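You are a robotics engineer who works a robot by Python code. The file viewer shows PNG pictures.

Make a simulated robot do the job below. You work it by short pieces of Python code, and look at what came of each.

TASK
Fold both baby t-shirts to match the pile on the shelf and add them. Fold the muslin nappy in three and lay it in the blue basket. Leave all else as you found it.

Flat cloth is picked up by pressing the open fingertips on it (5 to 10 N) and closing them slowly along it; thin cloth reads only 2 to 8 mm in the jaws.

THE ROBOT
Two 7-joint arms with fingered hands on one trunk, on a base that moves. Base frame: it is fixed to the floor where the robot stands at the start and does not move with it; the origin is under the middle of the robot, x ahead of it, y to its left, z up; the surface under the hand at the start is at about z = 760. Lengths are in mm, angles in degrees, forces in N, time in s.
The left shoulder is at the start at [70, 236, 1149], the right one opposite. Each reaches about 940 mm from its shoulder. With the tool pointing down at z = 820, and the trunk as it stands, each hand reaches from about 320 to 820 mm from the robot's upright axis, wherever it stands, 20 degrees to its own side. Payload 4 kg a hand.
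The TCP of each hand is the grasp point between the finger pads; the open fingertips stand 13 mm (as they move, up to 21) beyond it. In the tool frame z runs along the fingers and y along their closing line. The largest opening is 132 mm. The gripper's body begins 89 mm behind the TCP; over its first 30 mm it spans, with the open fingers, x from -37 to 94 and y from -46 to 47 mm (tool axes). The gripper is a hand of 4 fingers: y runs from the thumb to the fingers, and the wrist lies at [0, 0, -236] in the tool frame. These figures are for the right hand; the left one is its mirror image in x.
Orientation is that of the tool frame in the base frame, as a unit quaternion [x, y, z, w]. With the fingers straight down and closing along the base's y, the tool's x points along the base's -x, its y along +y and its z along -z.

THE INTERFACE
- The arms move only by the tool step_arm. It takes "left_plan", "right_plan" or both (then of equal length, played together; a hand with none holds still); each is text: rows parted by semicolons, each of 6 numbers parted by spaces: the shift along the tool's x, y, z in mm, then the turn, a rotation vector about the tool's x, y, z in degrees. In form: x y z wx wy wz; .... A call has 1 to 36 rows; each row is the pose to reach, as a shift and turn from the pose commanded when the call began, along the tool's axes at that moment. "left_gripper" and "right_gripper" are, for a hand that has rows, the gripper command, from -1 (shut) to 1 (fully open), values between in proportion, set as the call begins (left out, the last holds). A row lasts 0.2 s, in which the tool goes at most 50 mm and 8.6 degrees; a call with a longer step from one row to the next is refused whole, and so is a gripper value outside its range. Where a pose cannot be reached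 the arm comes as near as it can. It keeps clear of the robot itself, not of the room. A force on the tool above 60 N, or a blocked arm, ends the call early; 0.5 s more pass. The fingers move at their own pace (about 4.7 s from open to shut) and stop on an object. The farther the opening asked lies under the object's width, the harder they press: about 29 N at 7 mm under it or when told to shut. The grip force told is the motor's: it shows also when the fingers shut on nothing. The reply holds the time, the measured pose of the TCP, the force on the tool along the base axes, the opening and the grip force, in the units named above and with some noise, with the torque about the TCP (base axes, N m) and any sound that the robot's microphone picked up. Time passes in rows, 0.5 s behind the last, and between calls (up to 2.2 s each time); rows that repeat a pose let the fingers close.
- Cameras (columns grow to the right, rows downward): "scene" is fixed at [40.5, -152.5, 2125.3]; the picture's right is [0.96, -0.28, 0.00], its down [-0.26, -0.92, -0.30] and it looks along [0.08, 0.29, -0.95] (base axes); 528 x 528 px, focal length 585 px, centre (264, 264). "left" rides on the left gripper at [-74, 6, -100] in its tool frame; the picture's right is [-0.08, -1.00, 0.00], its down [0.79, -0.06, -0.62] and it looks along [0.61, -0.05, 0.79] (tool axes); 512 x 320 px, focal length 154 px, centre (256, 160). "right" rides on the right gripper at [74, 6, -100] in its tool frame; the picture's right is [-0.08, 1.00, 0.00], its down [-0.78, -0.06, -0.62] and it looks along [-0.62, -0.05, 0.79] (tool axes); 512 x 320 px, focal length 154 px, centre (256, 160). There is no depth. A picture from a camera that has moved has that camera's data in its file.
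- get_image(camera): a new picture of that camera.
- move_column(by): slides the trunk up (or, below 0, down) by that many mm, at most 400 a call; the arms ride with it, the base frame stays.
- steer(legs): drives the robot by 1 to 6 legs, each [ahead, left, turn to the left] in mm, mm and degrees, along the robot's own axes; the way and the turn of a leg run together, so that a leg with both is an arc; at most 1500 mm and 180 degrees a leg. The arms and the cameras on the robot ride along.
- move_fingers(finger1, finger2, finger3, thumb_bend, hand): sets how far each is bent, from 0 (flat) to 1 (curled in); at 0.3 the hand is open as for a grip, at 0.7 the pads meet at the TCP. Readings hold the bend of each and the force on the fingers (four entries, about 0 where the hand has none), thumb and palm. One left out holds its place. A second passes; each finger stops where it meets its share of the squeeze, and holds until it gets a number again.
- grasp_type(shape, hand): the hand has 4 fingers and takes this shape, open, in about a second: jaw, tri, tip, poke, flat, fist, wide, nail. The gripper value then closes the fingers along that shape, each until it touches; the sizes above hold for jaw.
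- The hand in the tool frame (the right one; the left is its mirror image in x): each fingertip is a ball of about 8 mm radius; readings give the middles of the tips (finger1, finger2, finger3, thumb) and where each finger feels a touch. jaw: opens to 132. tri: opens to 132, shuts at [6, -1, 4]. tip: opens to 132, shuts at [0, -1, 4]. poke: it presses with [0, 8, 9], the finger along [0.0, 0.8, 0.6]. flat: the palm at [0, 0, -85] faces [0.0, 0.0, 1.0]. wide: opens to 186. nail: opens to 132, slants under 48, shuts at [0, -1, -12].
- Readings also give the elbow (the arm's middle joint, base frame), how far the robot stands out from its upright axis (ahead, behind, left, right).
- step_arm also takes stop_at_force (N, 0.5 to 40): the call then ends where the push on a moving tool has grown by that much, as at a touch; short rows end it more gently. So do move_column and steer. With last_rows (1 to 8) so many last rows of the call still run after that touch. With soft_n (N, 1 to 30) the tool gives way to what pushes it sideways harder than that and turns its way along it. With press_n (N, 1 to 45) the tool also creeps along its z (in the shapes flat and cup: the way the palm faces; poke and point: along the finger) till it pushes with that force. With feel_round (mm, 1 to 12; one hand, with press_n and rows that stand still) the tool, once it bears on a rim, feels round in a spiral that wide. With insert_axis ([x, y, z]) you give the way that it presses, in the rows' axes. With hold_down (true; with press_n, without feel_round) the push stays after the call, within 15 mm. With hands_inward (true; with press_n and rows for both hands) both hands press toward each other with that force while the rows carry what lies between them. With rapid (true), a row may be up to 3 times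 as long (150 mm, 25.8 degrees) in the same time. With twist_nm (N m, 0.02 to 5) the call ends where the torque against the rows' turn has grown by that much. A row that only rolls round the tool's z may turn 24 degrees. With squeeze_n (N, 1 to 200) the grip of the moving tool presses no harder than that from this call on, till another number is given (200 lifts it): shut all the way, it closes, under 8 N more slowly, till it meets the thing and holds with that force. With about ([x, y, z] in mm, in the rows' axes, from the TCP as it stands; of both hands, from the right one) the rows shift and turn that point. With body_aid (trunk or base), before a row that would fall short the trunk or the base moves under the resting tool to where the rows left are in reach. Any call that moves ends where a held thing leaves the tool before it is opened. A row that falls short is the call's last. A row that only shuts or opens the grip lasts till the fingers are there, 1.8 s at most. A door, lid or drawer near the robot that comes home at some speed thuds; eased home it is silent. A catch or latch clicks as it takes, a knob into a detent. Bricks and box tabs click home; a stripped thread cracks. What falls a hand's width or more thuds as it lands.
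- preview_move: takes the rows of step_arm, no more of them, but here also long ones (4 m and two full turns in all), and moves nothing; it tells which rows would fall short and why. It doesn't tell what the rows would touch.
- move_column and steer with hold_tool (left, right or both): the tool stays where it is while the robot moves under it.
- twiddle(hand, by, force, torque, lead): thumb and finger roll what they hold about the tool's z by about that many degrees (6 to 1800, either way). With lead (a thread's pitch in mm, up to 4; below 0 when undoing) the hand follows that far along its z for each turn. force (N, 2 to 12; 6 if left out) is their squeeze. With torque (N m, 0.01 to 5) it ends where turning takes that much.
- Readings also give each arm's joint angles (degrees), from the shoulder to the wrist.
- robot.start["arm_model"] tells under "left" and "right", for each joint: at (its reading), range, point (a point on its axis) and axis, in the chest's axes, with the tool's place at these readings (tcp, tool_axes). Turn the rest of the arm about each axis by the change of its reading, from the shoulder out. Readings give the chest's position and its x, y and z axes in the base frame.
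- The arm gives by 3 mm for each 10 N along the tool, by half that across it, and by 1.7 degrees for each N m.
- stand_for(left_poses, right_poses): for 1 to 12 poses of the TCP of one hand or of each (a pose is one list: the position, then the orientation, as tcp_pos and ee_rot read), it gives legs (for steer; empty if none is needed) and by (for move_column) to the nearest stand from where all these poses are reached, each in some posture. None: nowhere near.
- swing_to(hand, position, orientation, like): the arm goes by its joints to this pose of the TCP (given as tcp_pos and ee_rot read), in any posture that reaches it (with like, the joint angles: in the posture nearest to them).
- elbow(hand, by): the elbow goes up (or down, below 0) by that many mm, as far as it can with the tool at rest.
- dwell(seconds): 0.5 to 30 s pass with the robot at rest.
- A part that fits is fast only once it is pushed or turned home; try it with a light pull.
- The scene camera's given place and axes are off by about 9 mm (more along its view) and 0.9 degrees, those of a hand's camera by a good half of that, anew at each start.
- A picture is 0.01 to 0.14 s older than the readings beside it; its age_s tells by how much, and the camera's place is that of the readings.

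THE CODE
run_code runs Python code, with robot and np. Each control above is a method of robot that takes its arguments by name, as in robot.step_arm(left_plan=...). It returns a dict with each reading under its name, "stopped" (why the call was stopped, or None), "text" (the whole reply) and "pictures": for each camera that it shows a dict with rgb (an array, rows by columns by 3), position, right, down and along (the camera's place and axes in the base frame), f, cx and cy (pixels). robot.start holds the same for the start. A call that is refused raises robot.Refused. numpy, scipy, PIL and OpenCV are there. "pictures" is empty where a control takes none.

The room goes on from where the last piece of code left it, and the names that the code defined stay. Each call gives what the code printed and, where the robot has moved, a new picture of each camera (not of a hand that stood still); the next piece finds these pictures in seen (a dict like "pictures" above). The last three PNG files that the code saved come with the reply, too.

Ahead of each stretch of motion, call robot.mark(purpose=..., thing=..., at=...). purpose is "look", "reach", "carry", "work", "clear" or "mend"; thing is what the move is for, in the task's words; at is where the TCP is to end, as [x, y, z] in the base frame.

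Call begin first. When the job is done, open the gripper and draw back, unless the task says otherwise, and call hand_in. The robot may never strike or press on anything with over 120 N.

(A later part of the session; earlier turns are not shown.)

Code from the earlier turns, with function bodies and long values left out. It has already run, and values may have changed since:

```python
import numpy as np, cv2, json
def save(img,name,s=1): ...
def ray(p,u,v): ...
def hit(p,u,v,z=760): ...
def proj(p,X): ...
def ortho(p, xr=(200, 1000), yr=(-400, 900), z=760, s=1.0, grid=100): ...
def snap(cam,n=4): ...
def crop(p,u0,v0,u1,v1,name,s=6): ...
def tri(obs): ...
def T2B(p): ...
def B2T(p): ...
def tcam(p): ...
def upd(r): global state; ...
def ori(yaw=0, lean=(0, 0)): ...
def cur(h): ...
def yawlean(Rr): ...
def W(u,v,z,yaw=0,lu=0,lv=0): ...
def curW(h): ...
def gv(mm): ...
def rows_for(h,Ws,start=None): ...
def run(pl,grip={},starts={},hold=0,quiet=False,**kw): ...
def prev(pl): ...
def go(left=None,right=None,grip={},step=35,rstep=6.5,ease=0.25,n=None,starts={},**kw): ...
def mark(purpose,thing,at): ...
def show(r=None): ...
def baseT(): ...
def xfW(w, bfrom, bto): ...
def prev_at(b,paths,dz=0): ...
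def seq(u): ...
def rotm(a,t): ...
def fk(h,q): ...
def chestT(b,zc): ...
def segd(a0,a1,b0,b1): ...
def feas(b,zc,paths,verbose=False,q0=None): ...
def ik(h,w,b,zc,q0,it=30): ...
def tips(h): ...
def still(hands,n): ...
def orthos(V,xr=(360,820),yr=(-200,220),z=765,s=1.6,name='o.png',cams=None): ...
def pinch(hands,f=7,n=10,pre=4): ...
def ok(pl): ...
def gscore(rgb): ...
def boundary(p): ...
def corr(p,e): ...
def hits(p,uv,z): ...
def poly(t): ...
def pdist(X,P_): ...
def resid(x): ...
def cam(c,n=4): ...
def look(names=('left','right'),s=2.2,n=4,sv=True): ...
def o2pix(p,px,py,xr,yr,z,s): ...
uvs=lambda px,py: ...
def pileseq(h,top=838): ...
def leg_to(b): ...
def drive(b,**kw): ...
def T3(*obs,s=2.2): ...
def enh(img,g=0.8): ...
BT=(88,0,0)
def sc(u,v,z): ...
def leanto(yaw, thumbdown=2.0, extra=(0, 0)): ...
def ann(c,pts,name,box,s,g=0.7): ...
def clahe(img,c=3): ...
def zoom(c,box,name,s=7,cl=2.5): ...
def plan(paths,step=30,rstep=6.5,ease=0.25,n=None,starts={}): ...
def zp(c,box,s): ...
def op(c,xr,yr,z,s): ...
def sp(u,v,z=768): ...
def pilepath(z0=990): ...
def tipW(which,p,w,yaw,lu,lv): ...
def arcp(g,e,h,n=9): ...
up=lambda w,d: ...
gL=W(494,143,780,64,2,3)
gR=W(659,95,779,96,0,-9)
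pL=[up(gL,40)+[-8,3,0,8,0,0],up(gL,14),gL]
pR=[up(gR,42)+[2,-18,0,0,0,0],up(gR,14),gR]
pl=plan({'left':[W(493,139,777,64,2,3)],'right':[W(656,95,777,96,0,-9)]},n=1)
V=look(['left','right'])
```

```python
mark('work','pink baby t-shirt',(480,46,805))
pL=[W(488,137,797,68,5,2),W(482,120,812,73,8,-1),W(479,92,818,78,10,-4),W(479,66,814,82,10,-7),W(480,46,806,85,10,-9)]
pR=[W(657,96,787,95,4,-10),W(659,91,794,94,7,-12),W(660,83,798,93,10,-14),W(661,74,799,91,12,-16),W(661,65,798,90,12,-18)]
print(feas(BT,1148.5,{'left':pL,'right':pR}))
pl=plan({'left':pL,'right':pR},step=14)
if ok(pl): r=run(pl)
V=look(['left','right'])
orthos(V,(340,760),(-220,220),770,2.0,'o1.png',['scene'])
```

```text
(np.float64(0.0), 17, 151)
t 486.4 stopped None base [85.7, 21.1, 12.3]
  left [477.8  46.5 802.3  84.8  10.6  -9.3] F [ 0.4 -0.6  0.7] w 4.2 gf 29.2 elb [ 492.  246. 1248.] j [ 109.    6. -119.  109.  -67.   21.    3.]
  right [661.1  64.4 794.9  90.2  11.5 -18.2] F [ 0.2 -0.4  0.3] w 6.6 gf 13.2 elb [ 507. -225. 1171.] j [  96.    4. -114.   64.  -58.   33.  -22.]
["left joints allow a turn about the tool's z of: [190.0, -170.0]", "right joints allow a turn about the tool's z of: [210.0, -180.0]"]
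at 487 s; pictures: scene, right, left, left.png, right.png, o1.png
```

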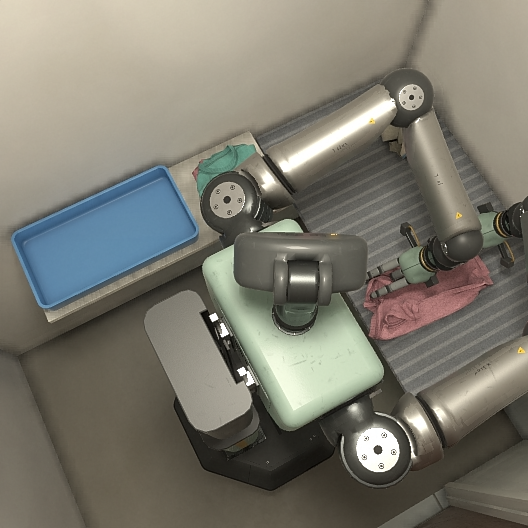

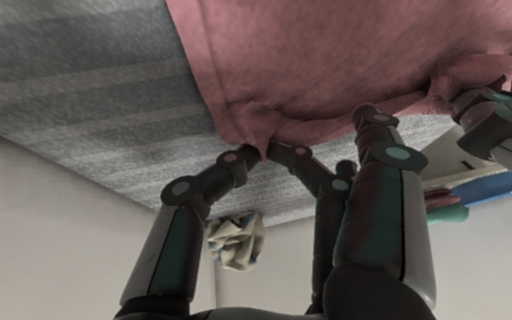

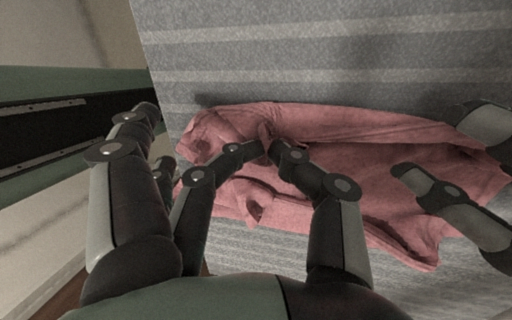

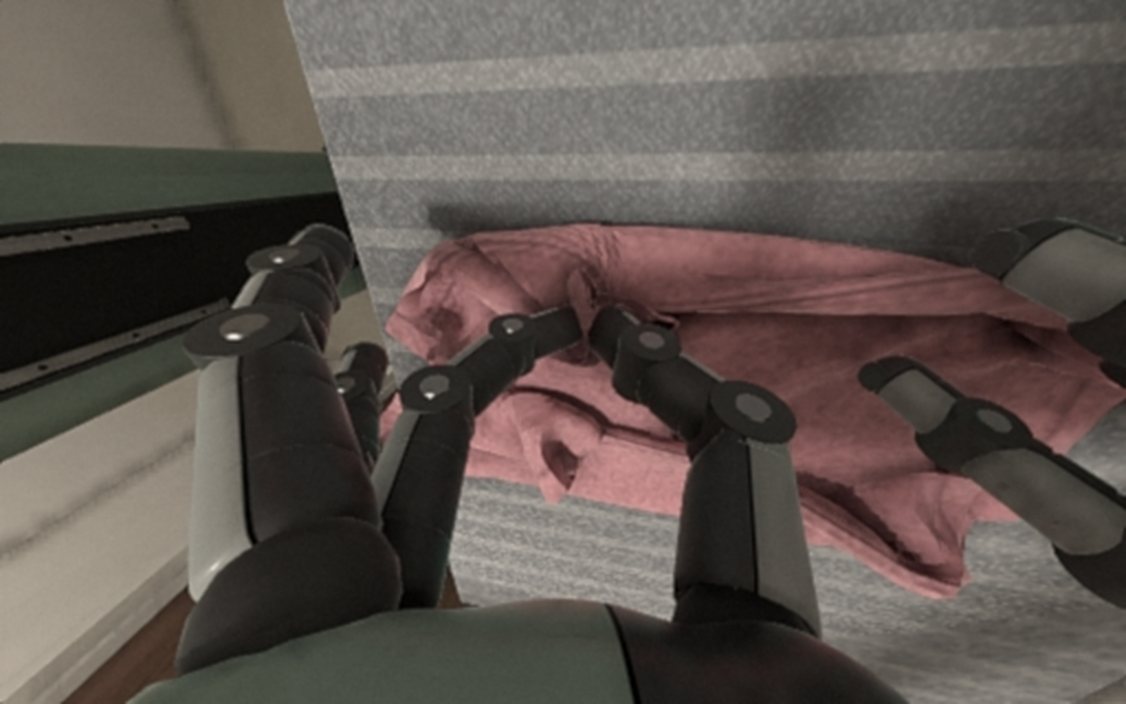

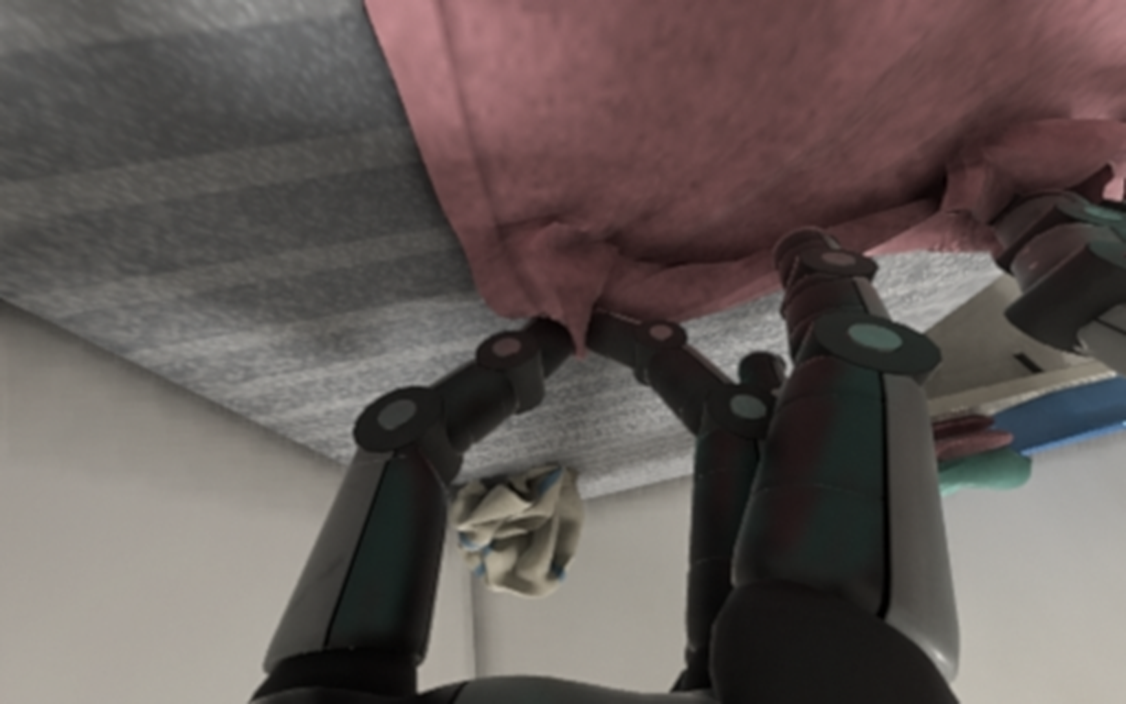

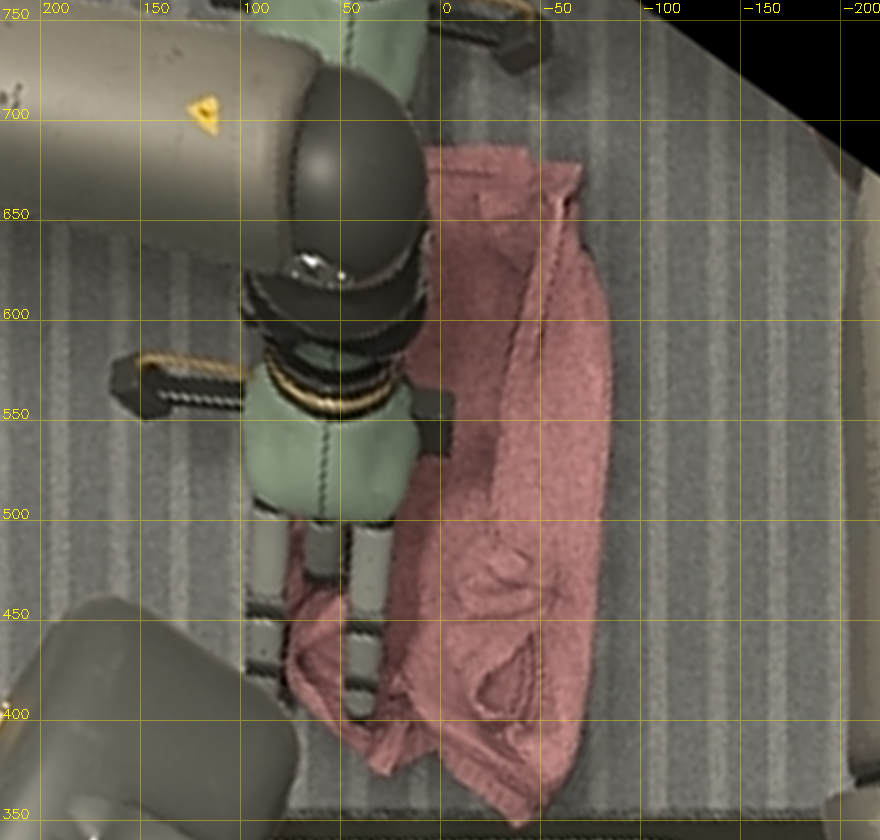

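```python
for x,y in [(390,322),(440,243),(520,228),(600,223),(700,228),(800,238),(900,253),(975,270)]:
    print(hit(V['left'],x/2.2,y/2.2,773))
print('hem',hit(V['right'],490/2.2,310/2.2,768),hit(V['right'],440/2.2,200/2.2,766))
orthos(V,(350,720),(-110,130),773,2.6,'o3.png',['left'])
```

```text
[382.4  29.8 773. ]
[417.5  69.8 773. ]
[453.6  77.  773. ]
[485.4  79.8 773. ]
[521.8  79.1 773. ]
[555.5  76.8 773. ]
[587.5  73.1 773. ]
[611.3  68.5 773. ]
hem [682.8  73.8 768. ] [686.3  25.7 766. ]
at 487 s; pictures: o3.png
```

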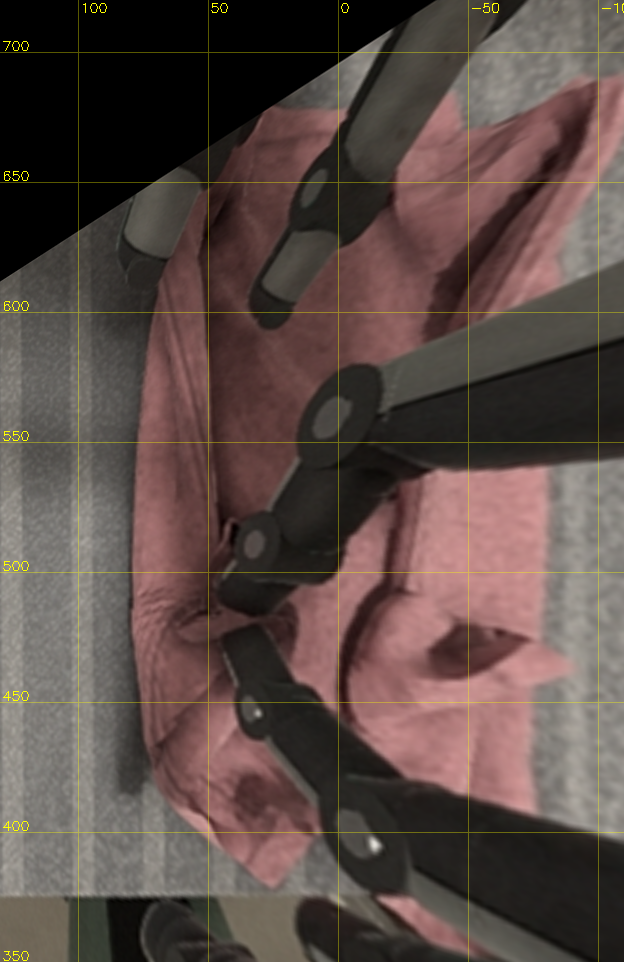

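```python
mark('work','pink baby t-shirt',(478,26,801))
pl=plan({'left':[W(478,26,801,86,10,-9)],'right':[W(661,52,793,90,12,-18)]},n=3)
r=run(pl,quiet=True)
mark('clear','pink baby t-shirt',(430,70,860))
pL=[W(478,12,800,87,10,-8),W(477,-2,803,88,10,-7),W(468,5,828,89,9,-3),W(432,75,862,90,6,5)]
pR=[W(661,40,793,90,12,-17),W(661,24,795,90,11,-15),W(658,0,822,90,9,-11),W(640,-95,858,90,4,-4)]
pl=plan({'left':pL,'right':pR},step=22)
pl={h:np.vstack([[curW(h)]*3,p]) for h,p in pl.items()}
if ok(pl): r=run(pl,grip={'left':22,'right':22})
V=look(['left','right'])
orthos(V,(340,760),(-220,220),770,2.0,'o1.png',['scene'])
```

```text
t 491.9 stopped None base [85.7, 21.0, 12.3]
  left [431.8  76.3 861.2  90.1   6.    5.3] F [-0.5 -0.4 -0.2] w 23.8 gf 0.1 elb [ 455.  375. 1268.] j [ 114.   28. -111.  133.  -62.   14.   14.]
  right [639.2 -94.4 858.4  89.7   3.9  -3.9] F [ 0.4 -0.1  0.1] w 21.1 gf 0.0 elb [ 479. -332. 1249.] j [ 110.   21. -116.   91.  -68.   23.  -20.]
["left joints allow a turn about the tool's z of: [190.0, -160.0]", "right joints allow a turn about the tool's z of: [190.0, -160.0]"]
at 492 s; pictures: scene, right, left, left.png, right.png, o1.png
```

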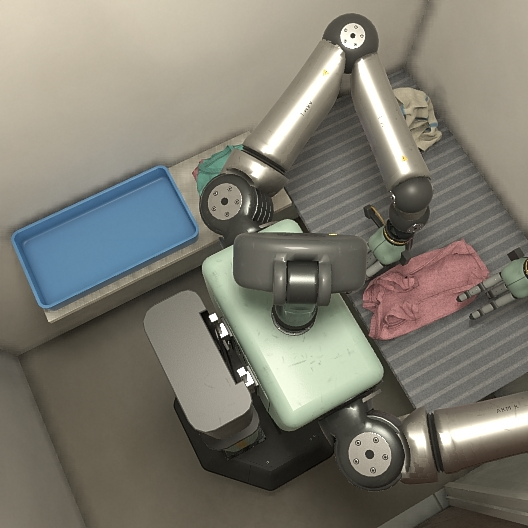

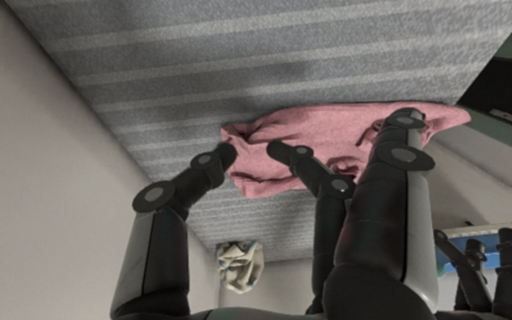

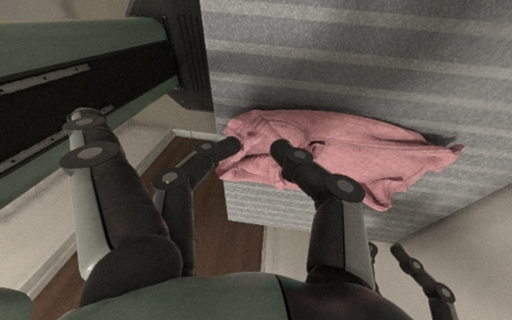

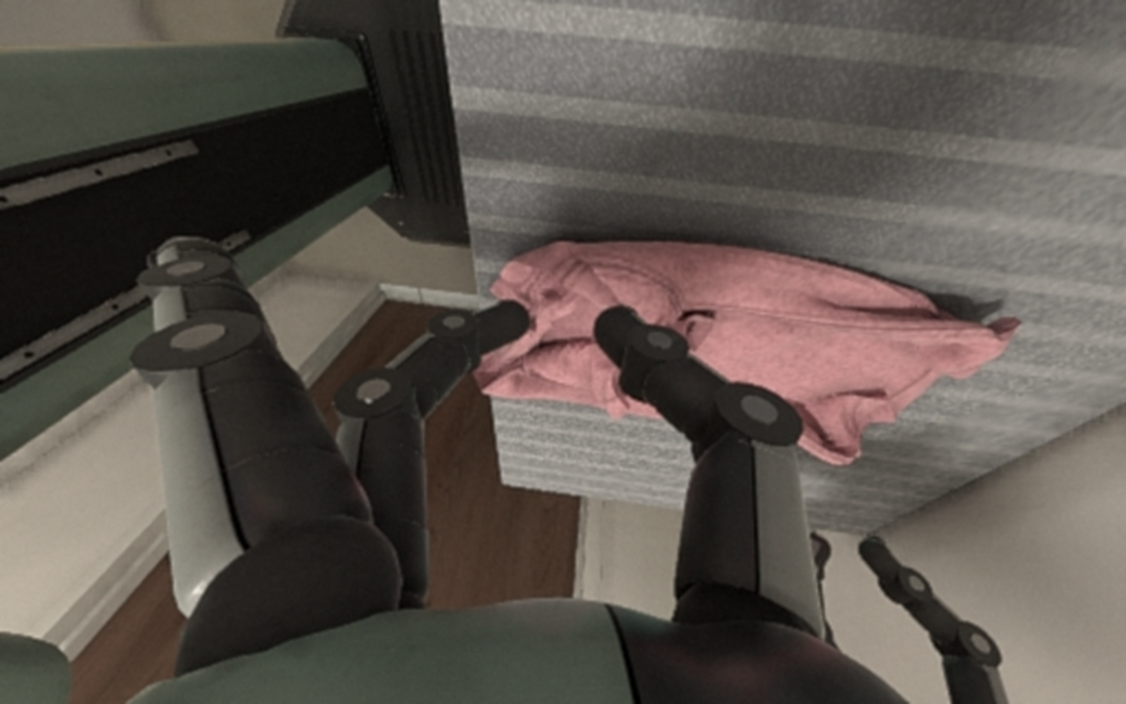

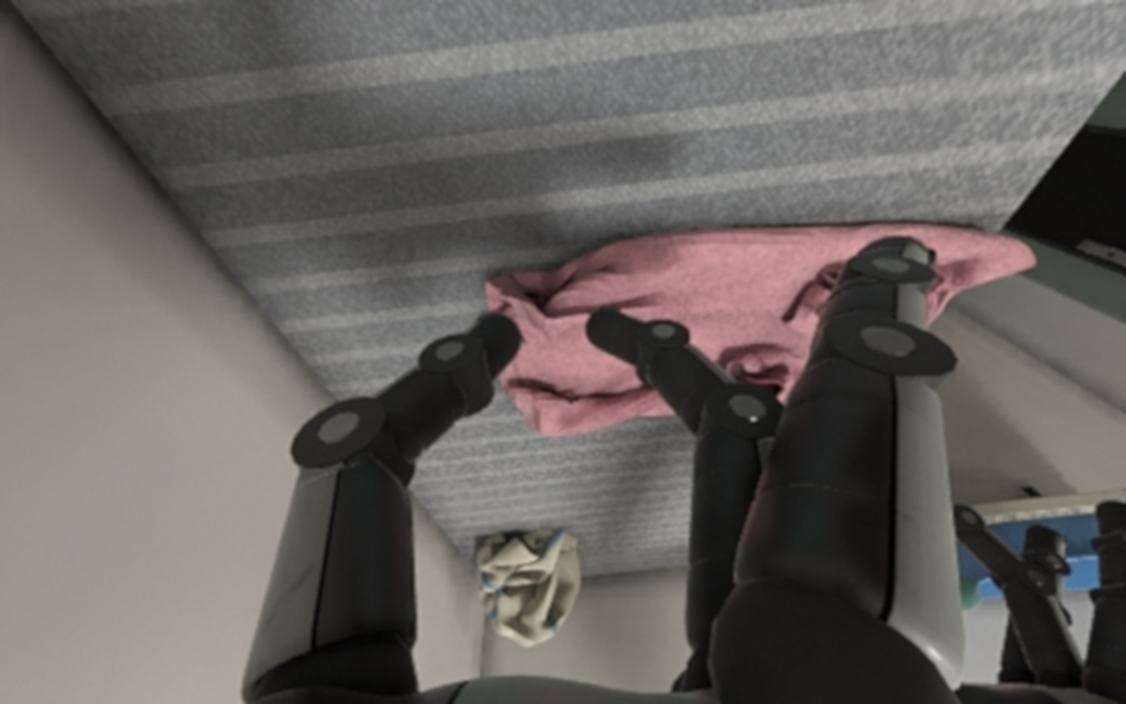

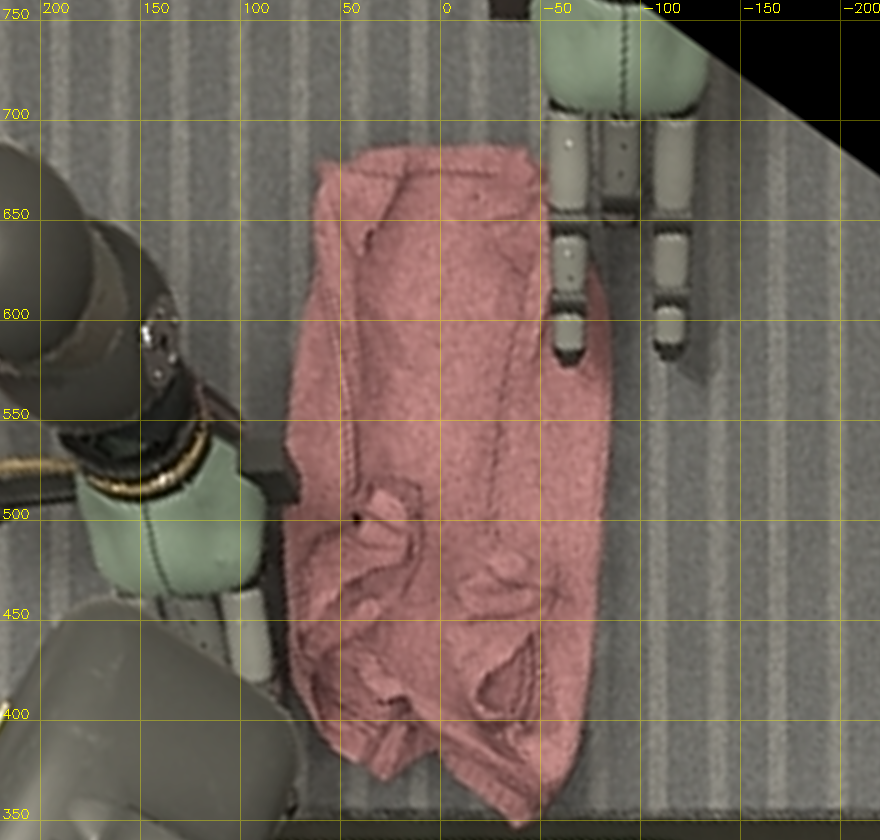

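```python
V=look(sv=False,n=6)
bR=(205,90,345,210); bL=(340,115,480,220); bS=(355,225,505,350)
zoom('right',bR,'a.png',8,2);zoom('left',bL,'b.png',8,2);zoom('scene',bS,'c.png',7,2)
```

```text
at 492 s; pictures: a.png, b.png, c.png
```

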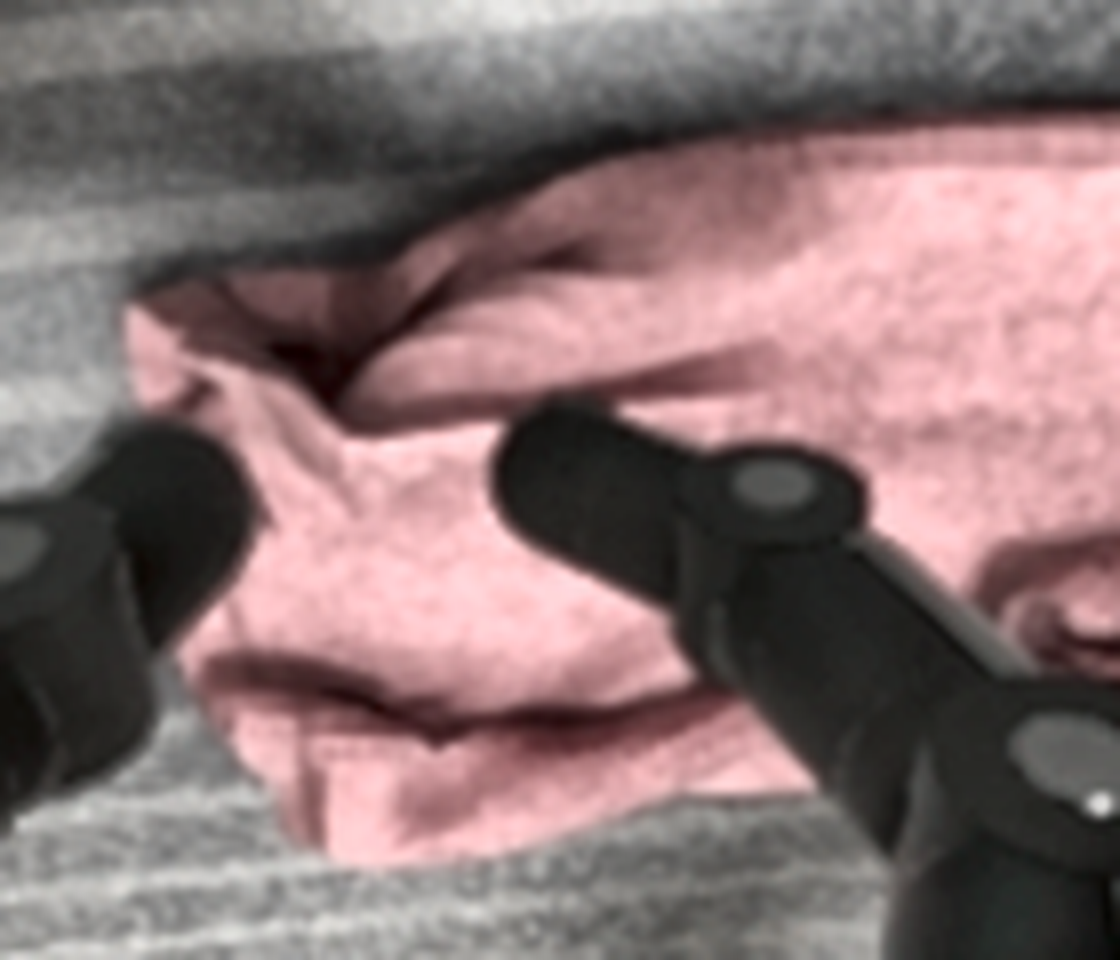

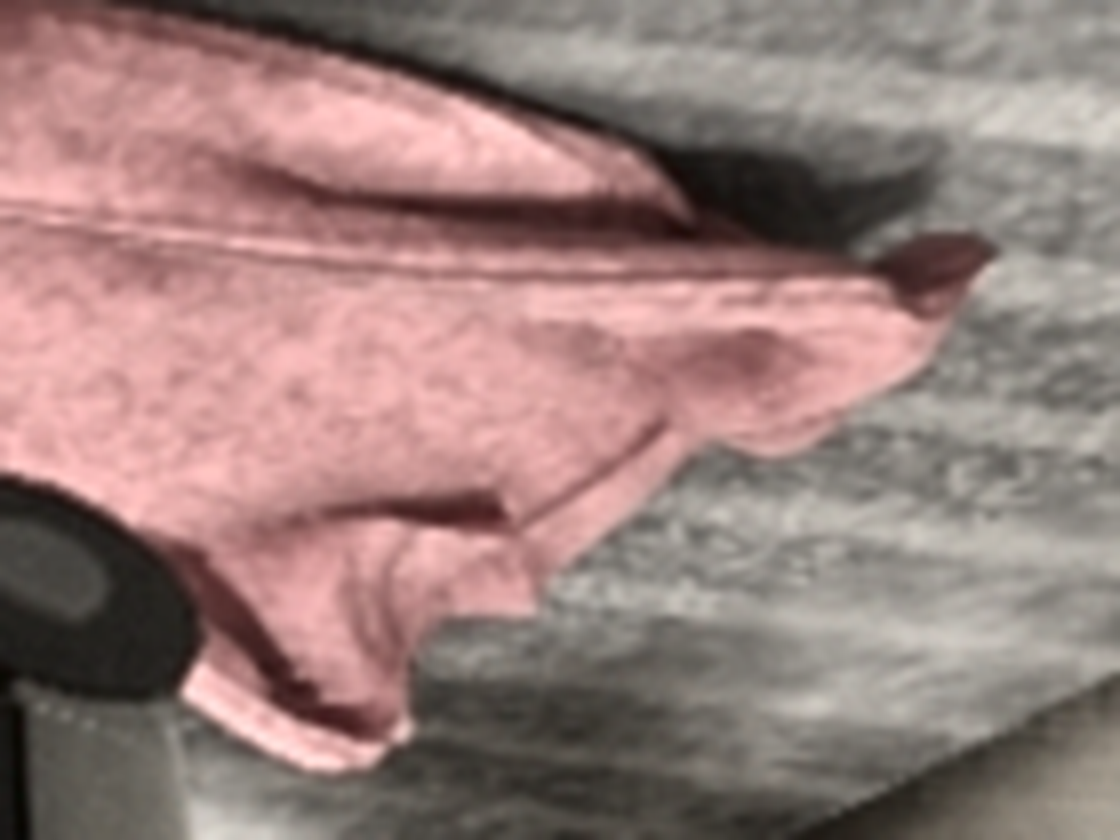

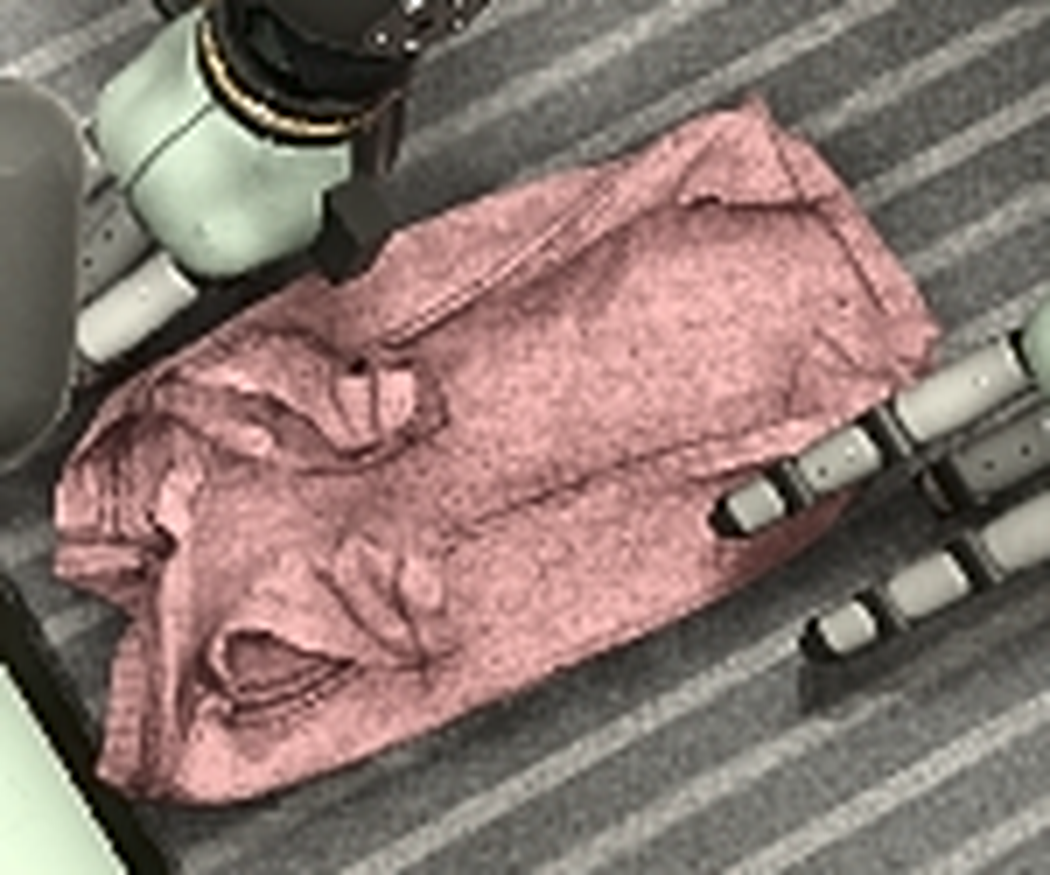

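```python
R_=zp('right',bR,8);L_=zp('left',bL,8);S_=zp('scene',bS,7)
print('L hem tip',tri([R_(335,860),L_(925,320),S_(735,112)]))
print('L hem foot',tri([L_(990,245),S_(755,100)]))
print('L hem inner',tri([R_(195,680),L_(770,455),S_(835,195)]))
print('R hem tip',tri([R_(345,410),L_(370,768)]))
print('R hem tip2',tri([R_(130,310),L_(410,730)]))
print('R cuff tip',tri([(V['left'],617/2.2,418/2.2),S_(420,665)]))
```

```text
L hem tip (array([657.3,  54. , 795.2]), [2.7, 1.8, 1.5])
L hem foot (array([672.1,  57.6, 780. ]), [0.2, 0.2])
L hem inner (array([679.9,  13.2, 778.9]), [2.5, 1.6, 3.1])
R hem tip (array([645.7, -64.6, 803.1]), [2.7, 2.7])
R hem tip2 (array([674. , -75.7, 784.4]), [0.1, 0.1])
R cuff tip (array([465.3, -59.5, 791.1]), [9.7, 9.7])
at 492 s; pictures: none, as the robot has not moved
```

```python
mark('work','pink baby t-shirt',(652,-20,796))
pR=[W(648,-104,820,90,9,-3),W(652,-98,797,90,11,-2),W(652,-70,796,90,11,0),W(652,-40,794,90,11,0),W(652,-18,797,90,11,-2),W(653,10,825,90,11,-5),W(655,60,832,90,11,-9),W(656,90,818,90,11,-11)]
print(feas(BT,1148.5,{'left':[curW('left')]*len(pR),'right':pR}))
pl=plan({'right':pR},step=18)
if ok(pl): r=run(pl)
V=look(['left','right'])
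orthos(V,(340,760),(-220,220),770,2.0,'o1.png',['scene'])
```

```text
(np.float64(0.0), 12, 210)
t 496.3 stopped None base [85.7, 21.0, 12.3]
  left [431.9  76.7 861.1  90.1   6.    5.3] F [-0.2 -0.8  0.1] w 23.8 gf 0.1 elb [ 455.  374. 1268.] j [ 114.   28. -111.  133.  -62.   14.   14.]
  right [656.3  91.5 817.4  90.2  11.  -10.5] F [ 0.2 -0.1  0.1] w 21.1 gf 0.0 elb [ 499. -163. 1187.] j [  98.   -7. -115.   56.  -67.   36.  -23.]
["right joints allow a turn about the tool's z of: [210.0, -180.0]"]
at 496 s; pictures: scene, right, left.png, right.png, o1.png
```

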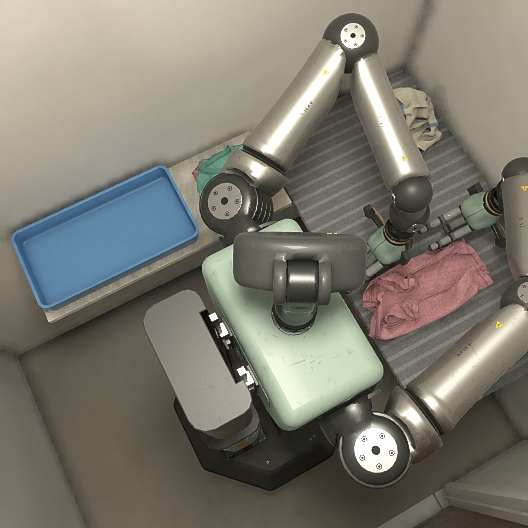

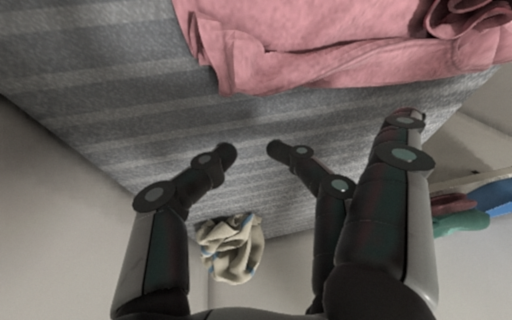

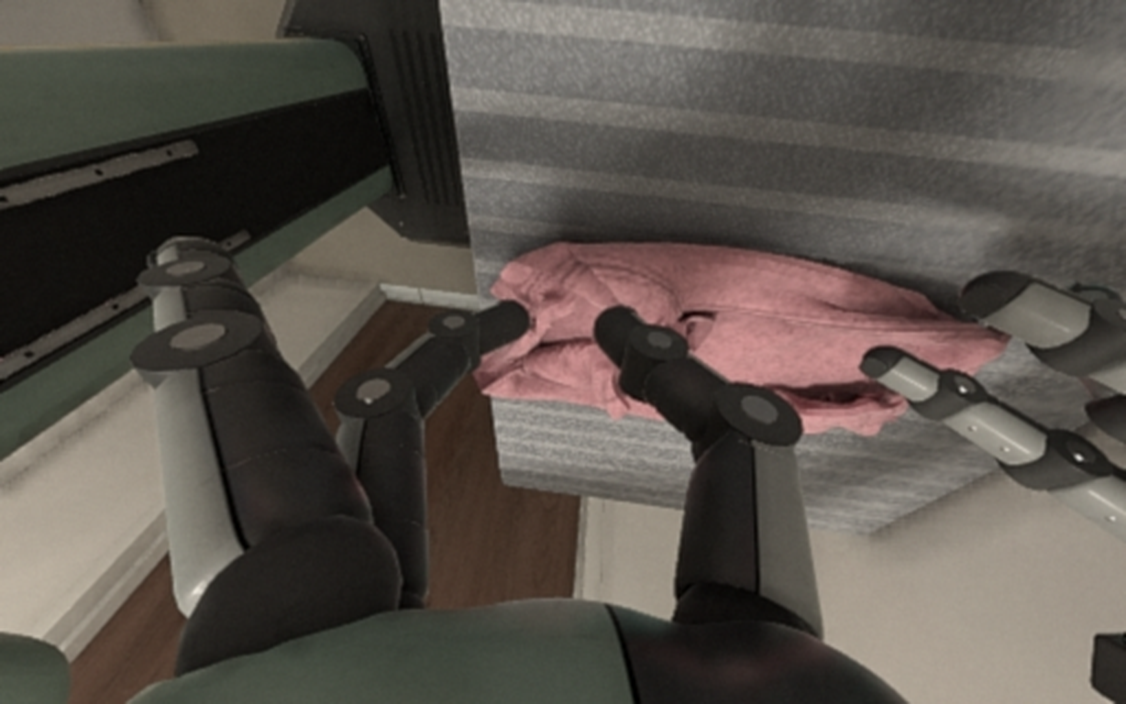

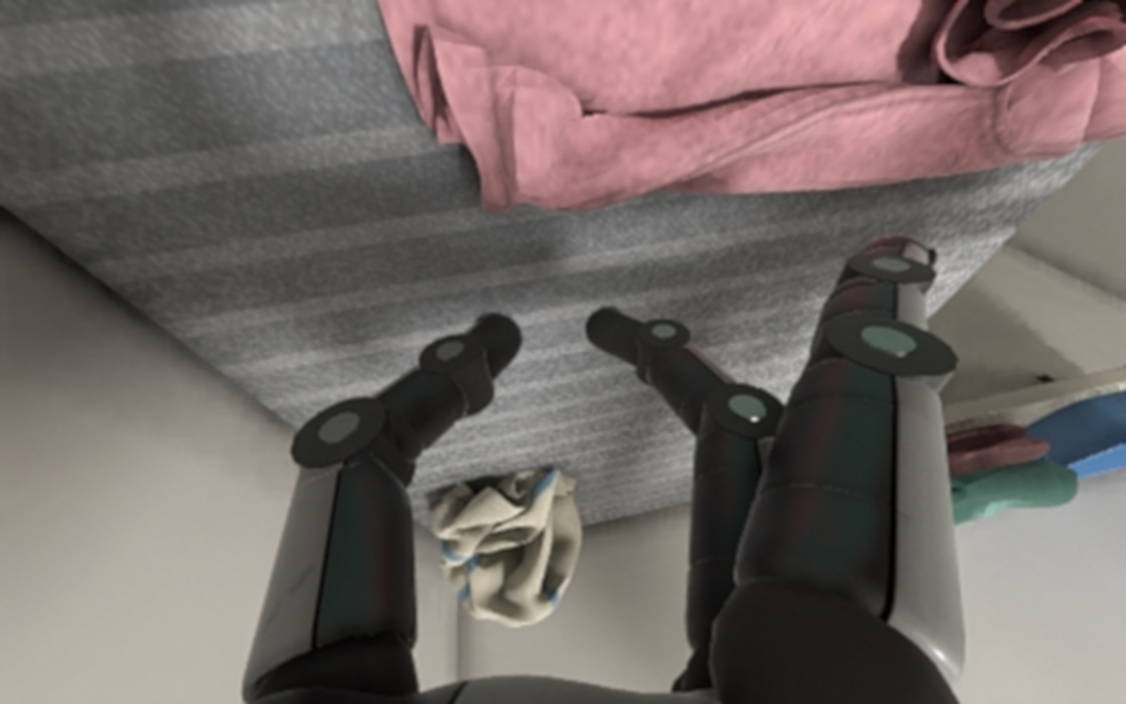

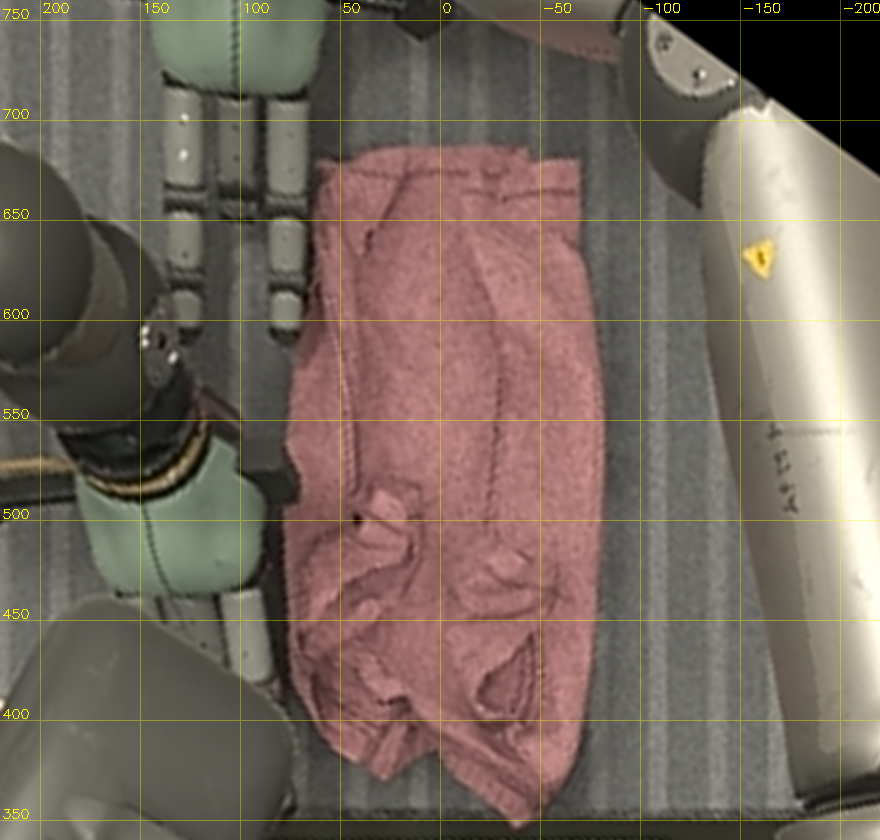

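```python
mark('work','pink baby t-shirt',(652,0,797))
pR=[W(652,88,798,90,9,-11),W(651,80,788,90,9,-11),W(651,60,791,90,9,-11),W(651,35,795,90,9,-10),W(651,10,795,90,9,-9),W(651,-8,798,90,9,-8),W(640,-30,830,90,9,-6),W(560,-75,855,90,7,-5),W(450,-85,860,90,6,-5)]
pl=plan({'right':pR},step=20)
if ok(pl): r=run(pl)
V=look(['left','right'])
orthos(V,(340,760),(-220,220),770,2.0,'o1.png',['scene'])
```

```text
t 501.8 stopped None base [85.7, 21.0, 12.3]
  left [432.3  75.9 861.7  90.1   6.1   5.2] F [-0.4 -0.7 -0.2] w 23.8 gf 0.1 elb [ 455.  374. 1268.] j [ 114.   28. -111.  133.  -62.   14.   14.]
  right [448.4 -86.  859.4  89.6   6.   -5.6] F [ 0.5 -0.3  0.4] w 21.1 gf 0.0 elb [ 456. -393. 1239.] j [ 108.   32. -106.  131.  -69.   13.    9.]
["right joints allow a turn about the tool's z of: [160.0, -180.0]"]
at 502 s; pictures: scene, right, left.png, right.png, o1.png
```

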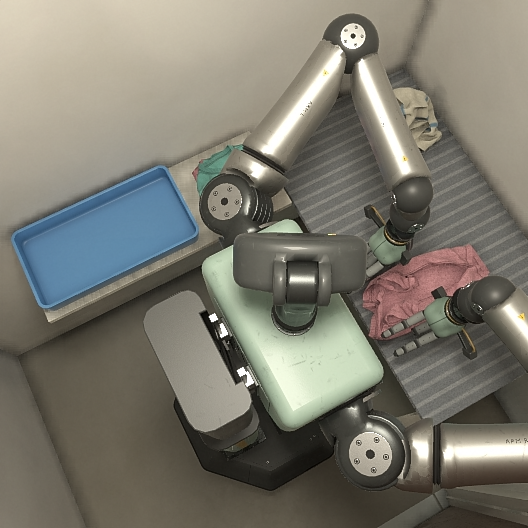

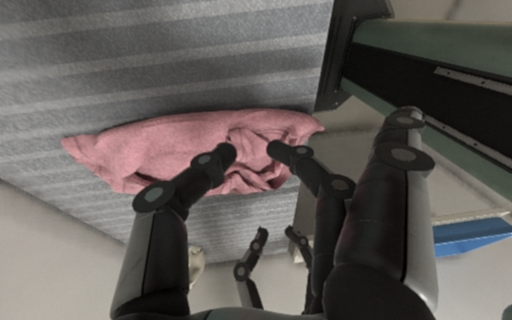

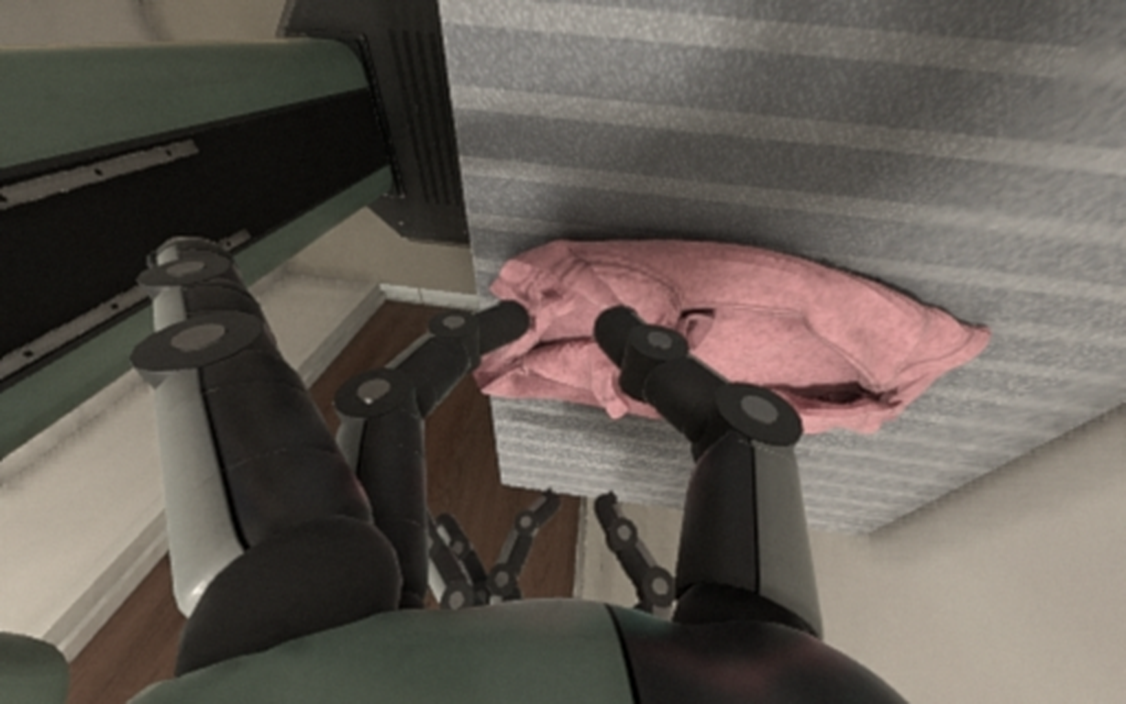

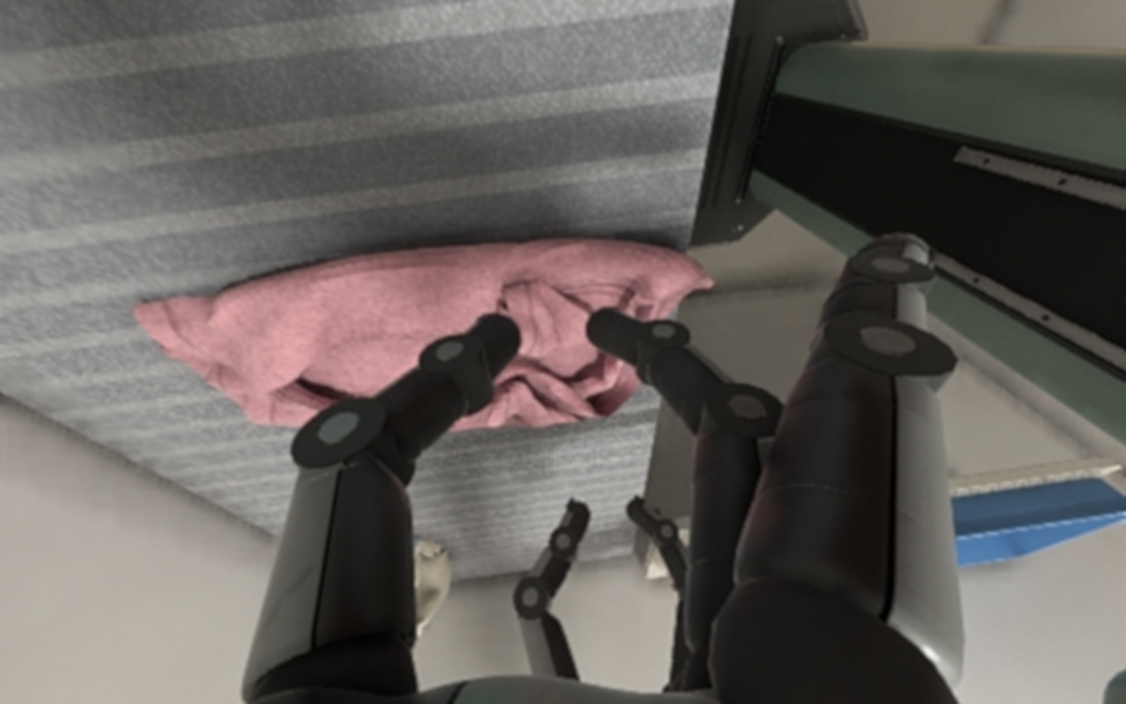

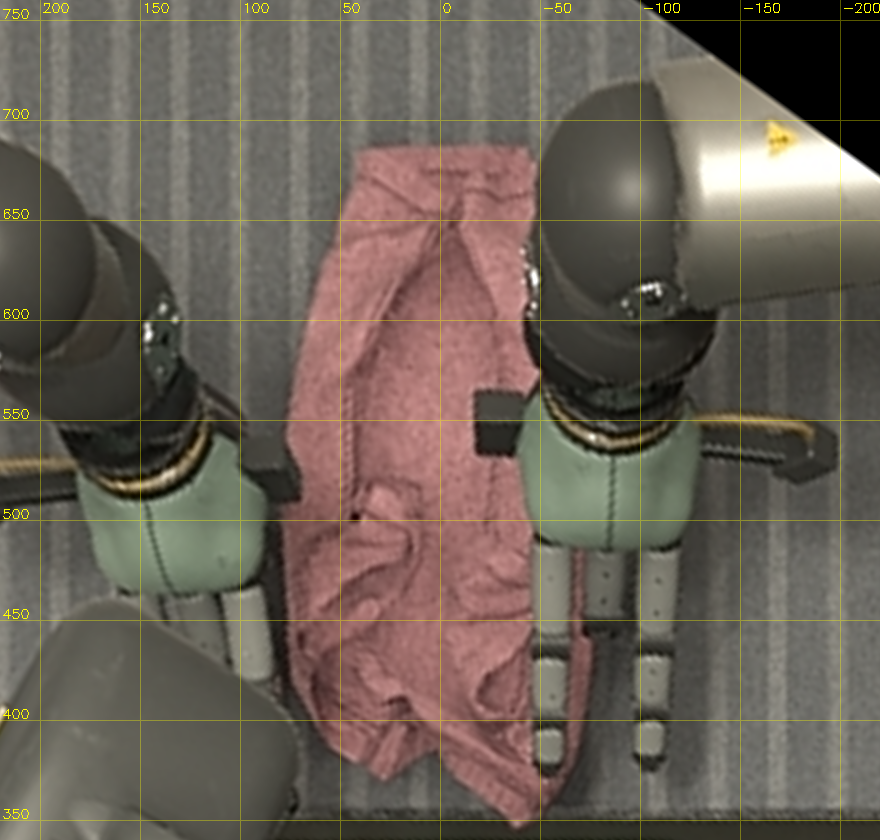

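```python
gL=W(406,48,783,90,4,6); gR=W(397,-55,783,90,4,-6)
pL=[up(gL,40)+[5,8,0,0,1,0],up(gL,16),gL]; pR=[up(gR,40)+[9,-8,0,0,1,0],up(gR,16),gR]
print(feas(BT,1148.5,{'left':pL,'right':pR}))
mark('reach','pink baby t-shirt',gL[:3])
pl=plan({'left':pL,'right':pR},step=20)
if ok(pl): r=run(pl,grip={'left':34,'right':34})
V=look(['left','right'])
```

```text
(np.float64(0.0), 9, 123)
t 504.1 stopped None base [85.7, 21.0, 12.3]
  left [405.9  48.3 783.2  89.7   3.8   5.9] F [-0.9 -0.2  0.6] w 33.3 gf 0.0 elb [ 487.  327. 1216.] j [ 104.   19. -116.  132.  -58.   -3.   18.]
  right [397.5 -54.7 783.   90.6   4.1  -5.8] F [ 0.4 -0.3  0.3] w 33.0 gf 0.0 elb [ 488. -343. 1188.] j [  99.   23. -111.  134.  -65.   -5.   18.]
["left joints allow a turn about the tool's z of: [190.0, -150.0]", "right joints allow a turn about the tool's z of: [150.0, -190.0]"]
at 504 s; pictures: scene, right, left, left.png, right.png
```

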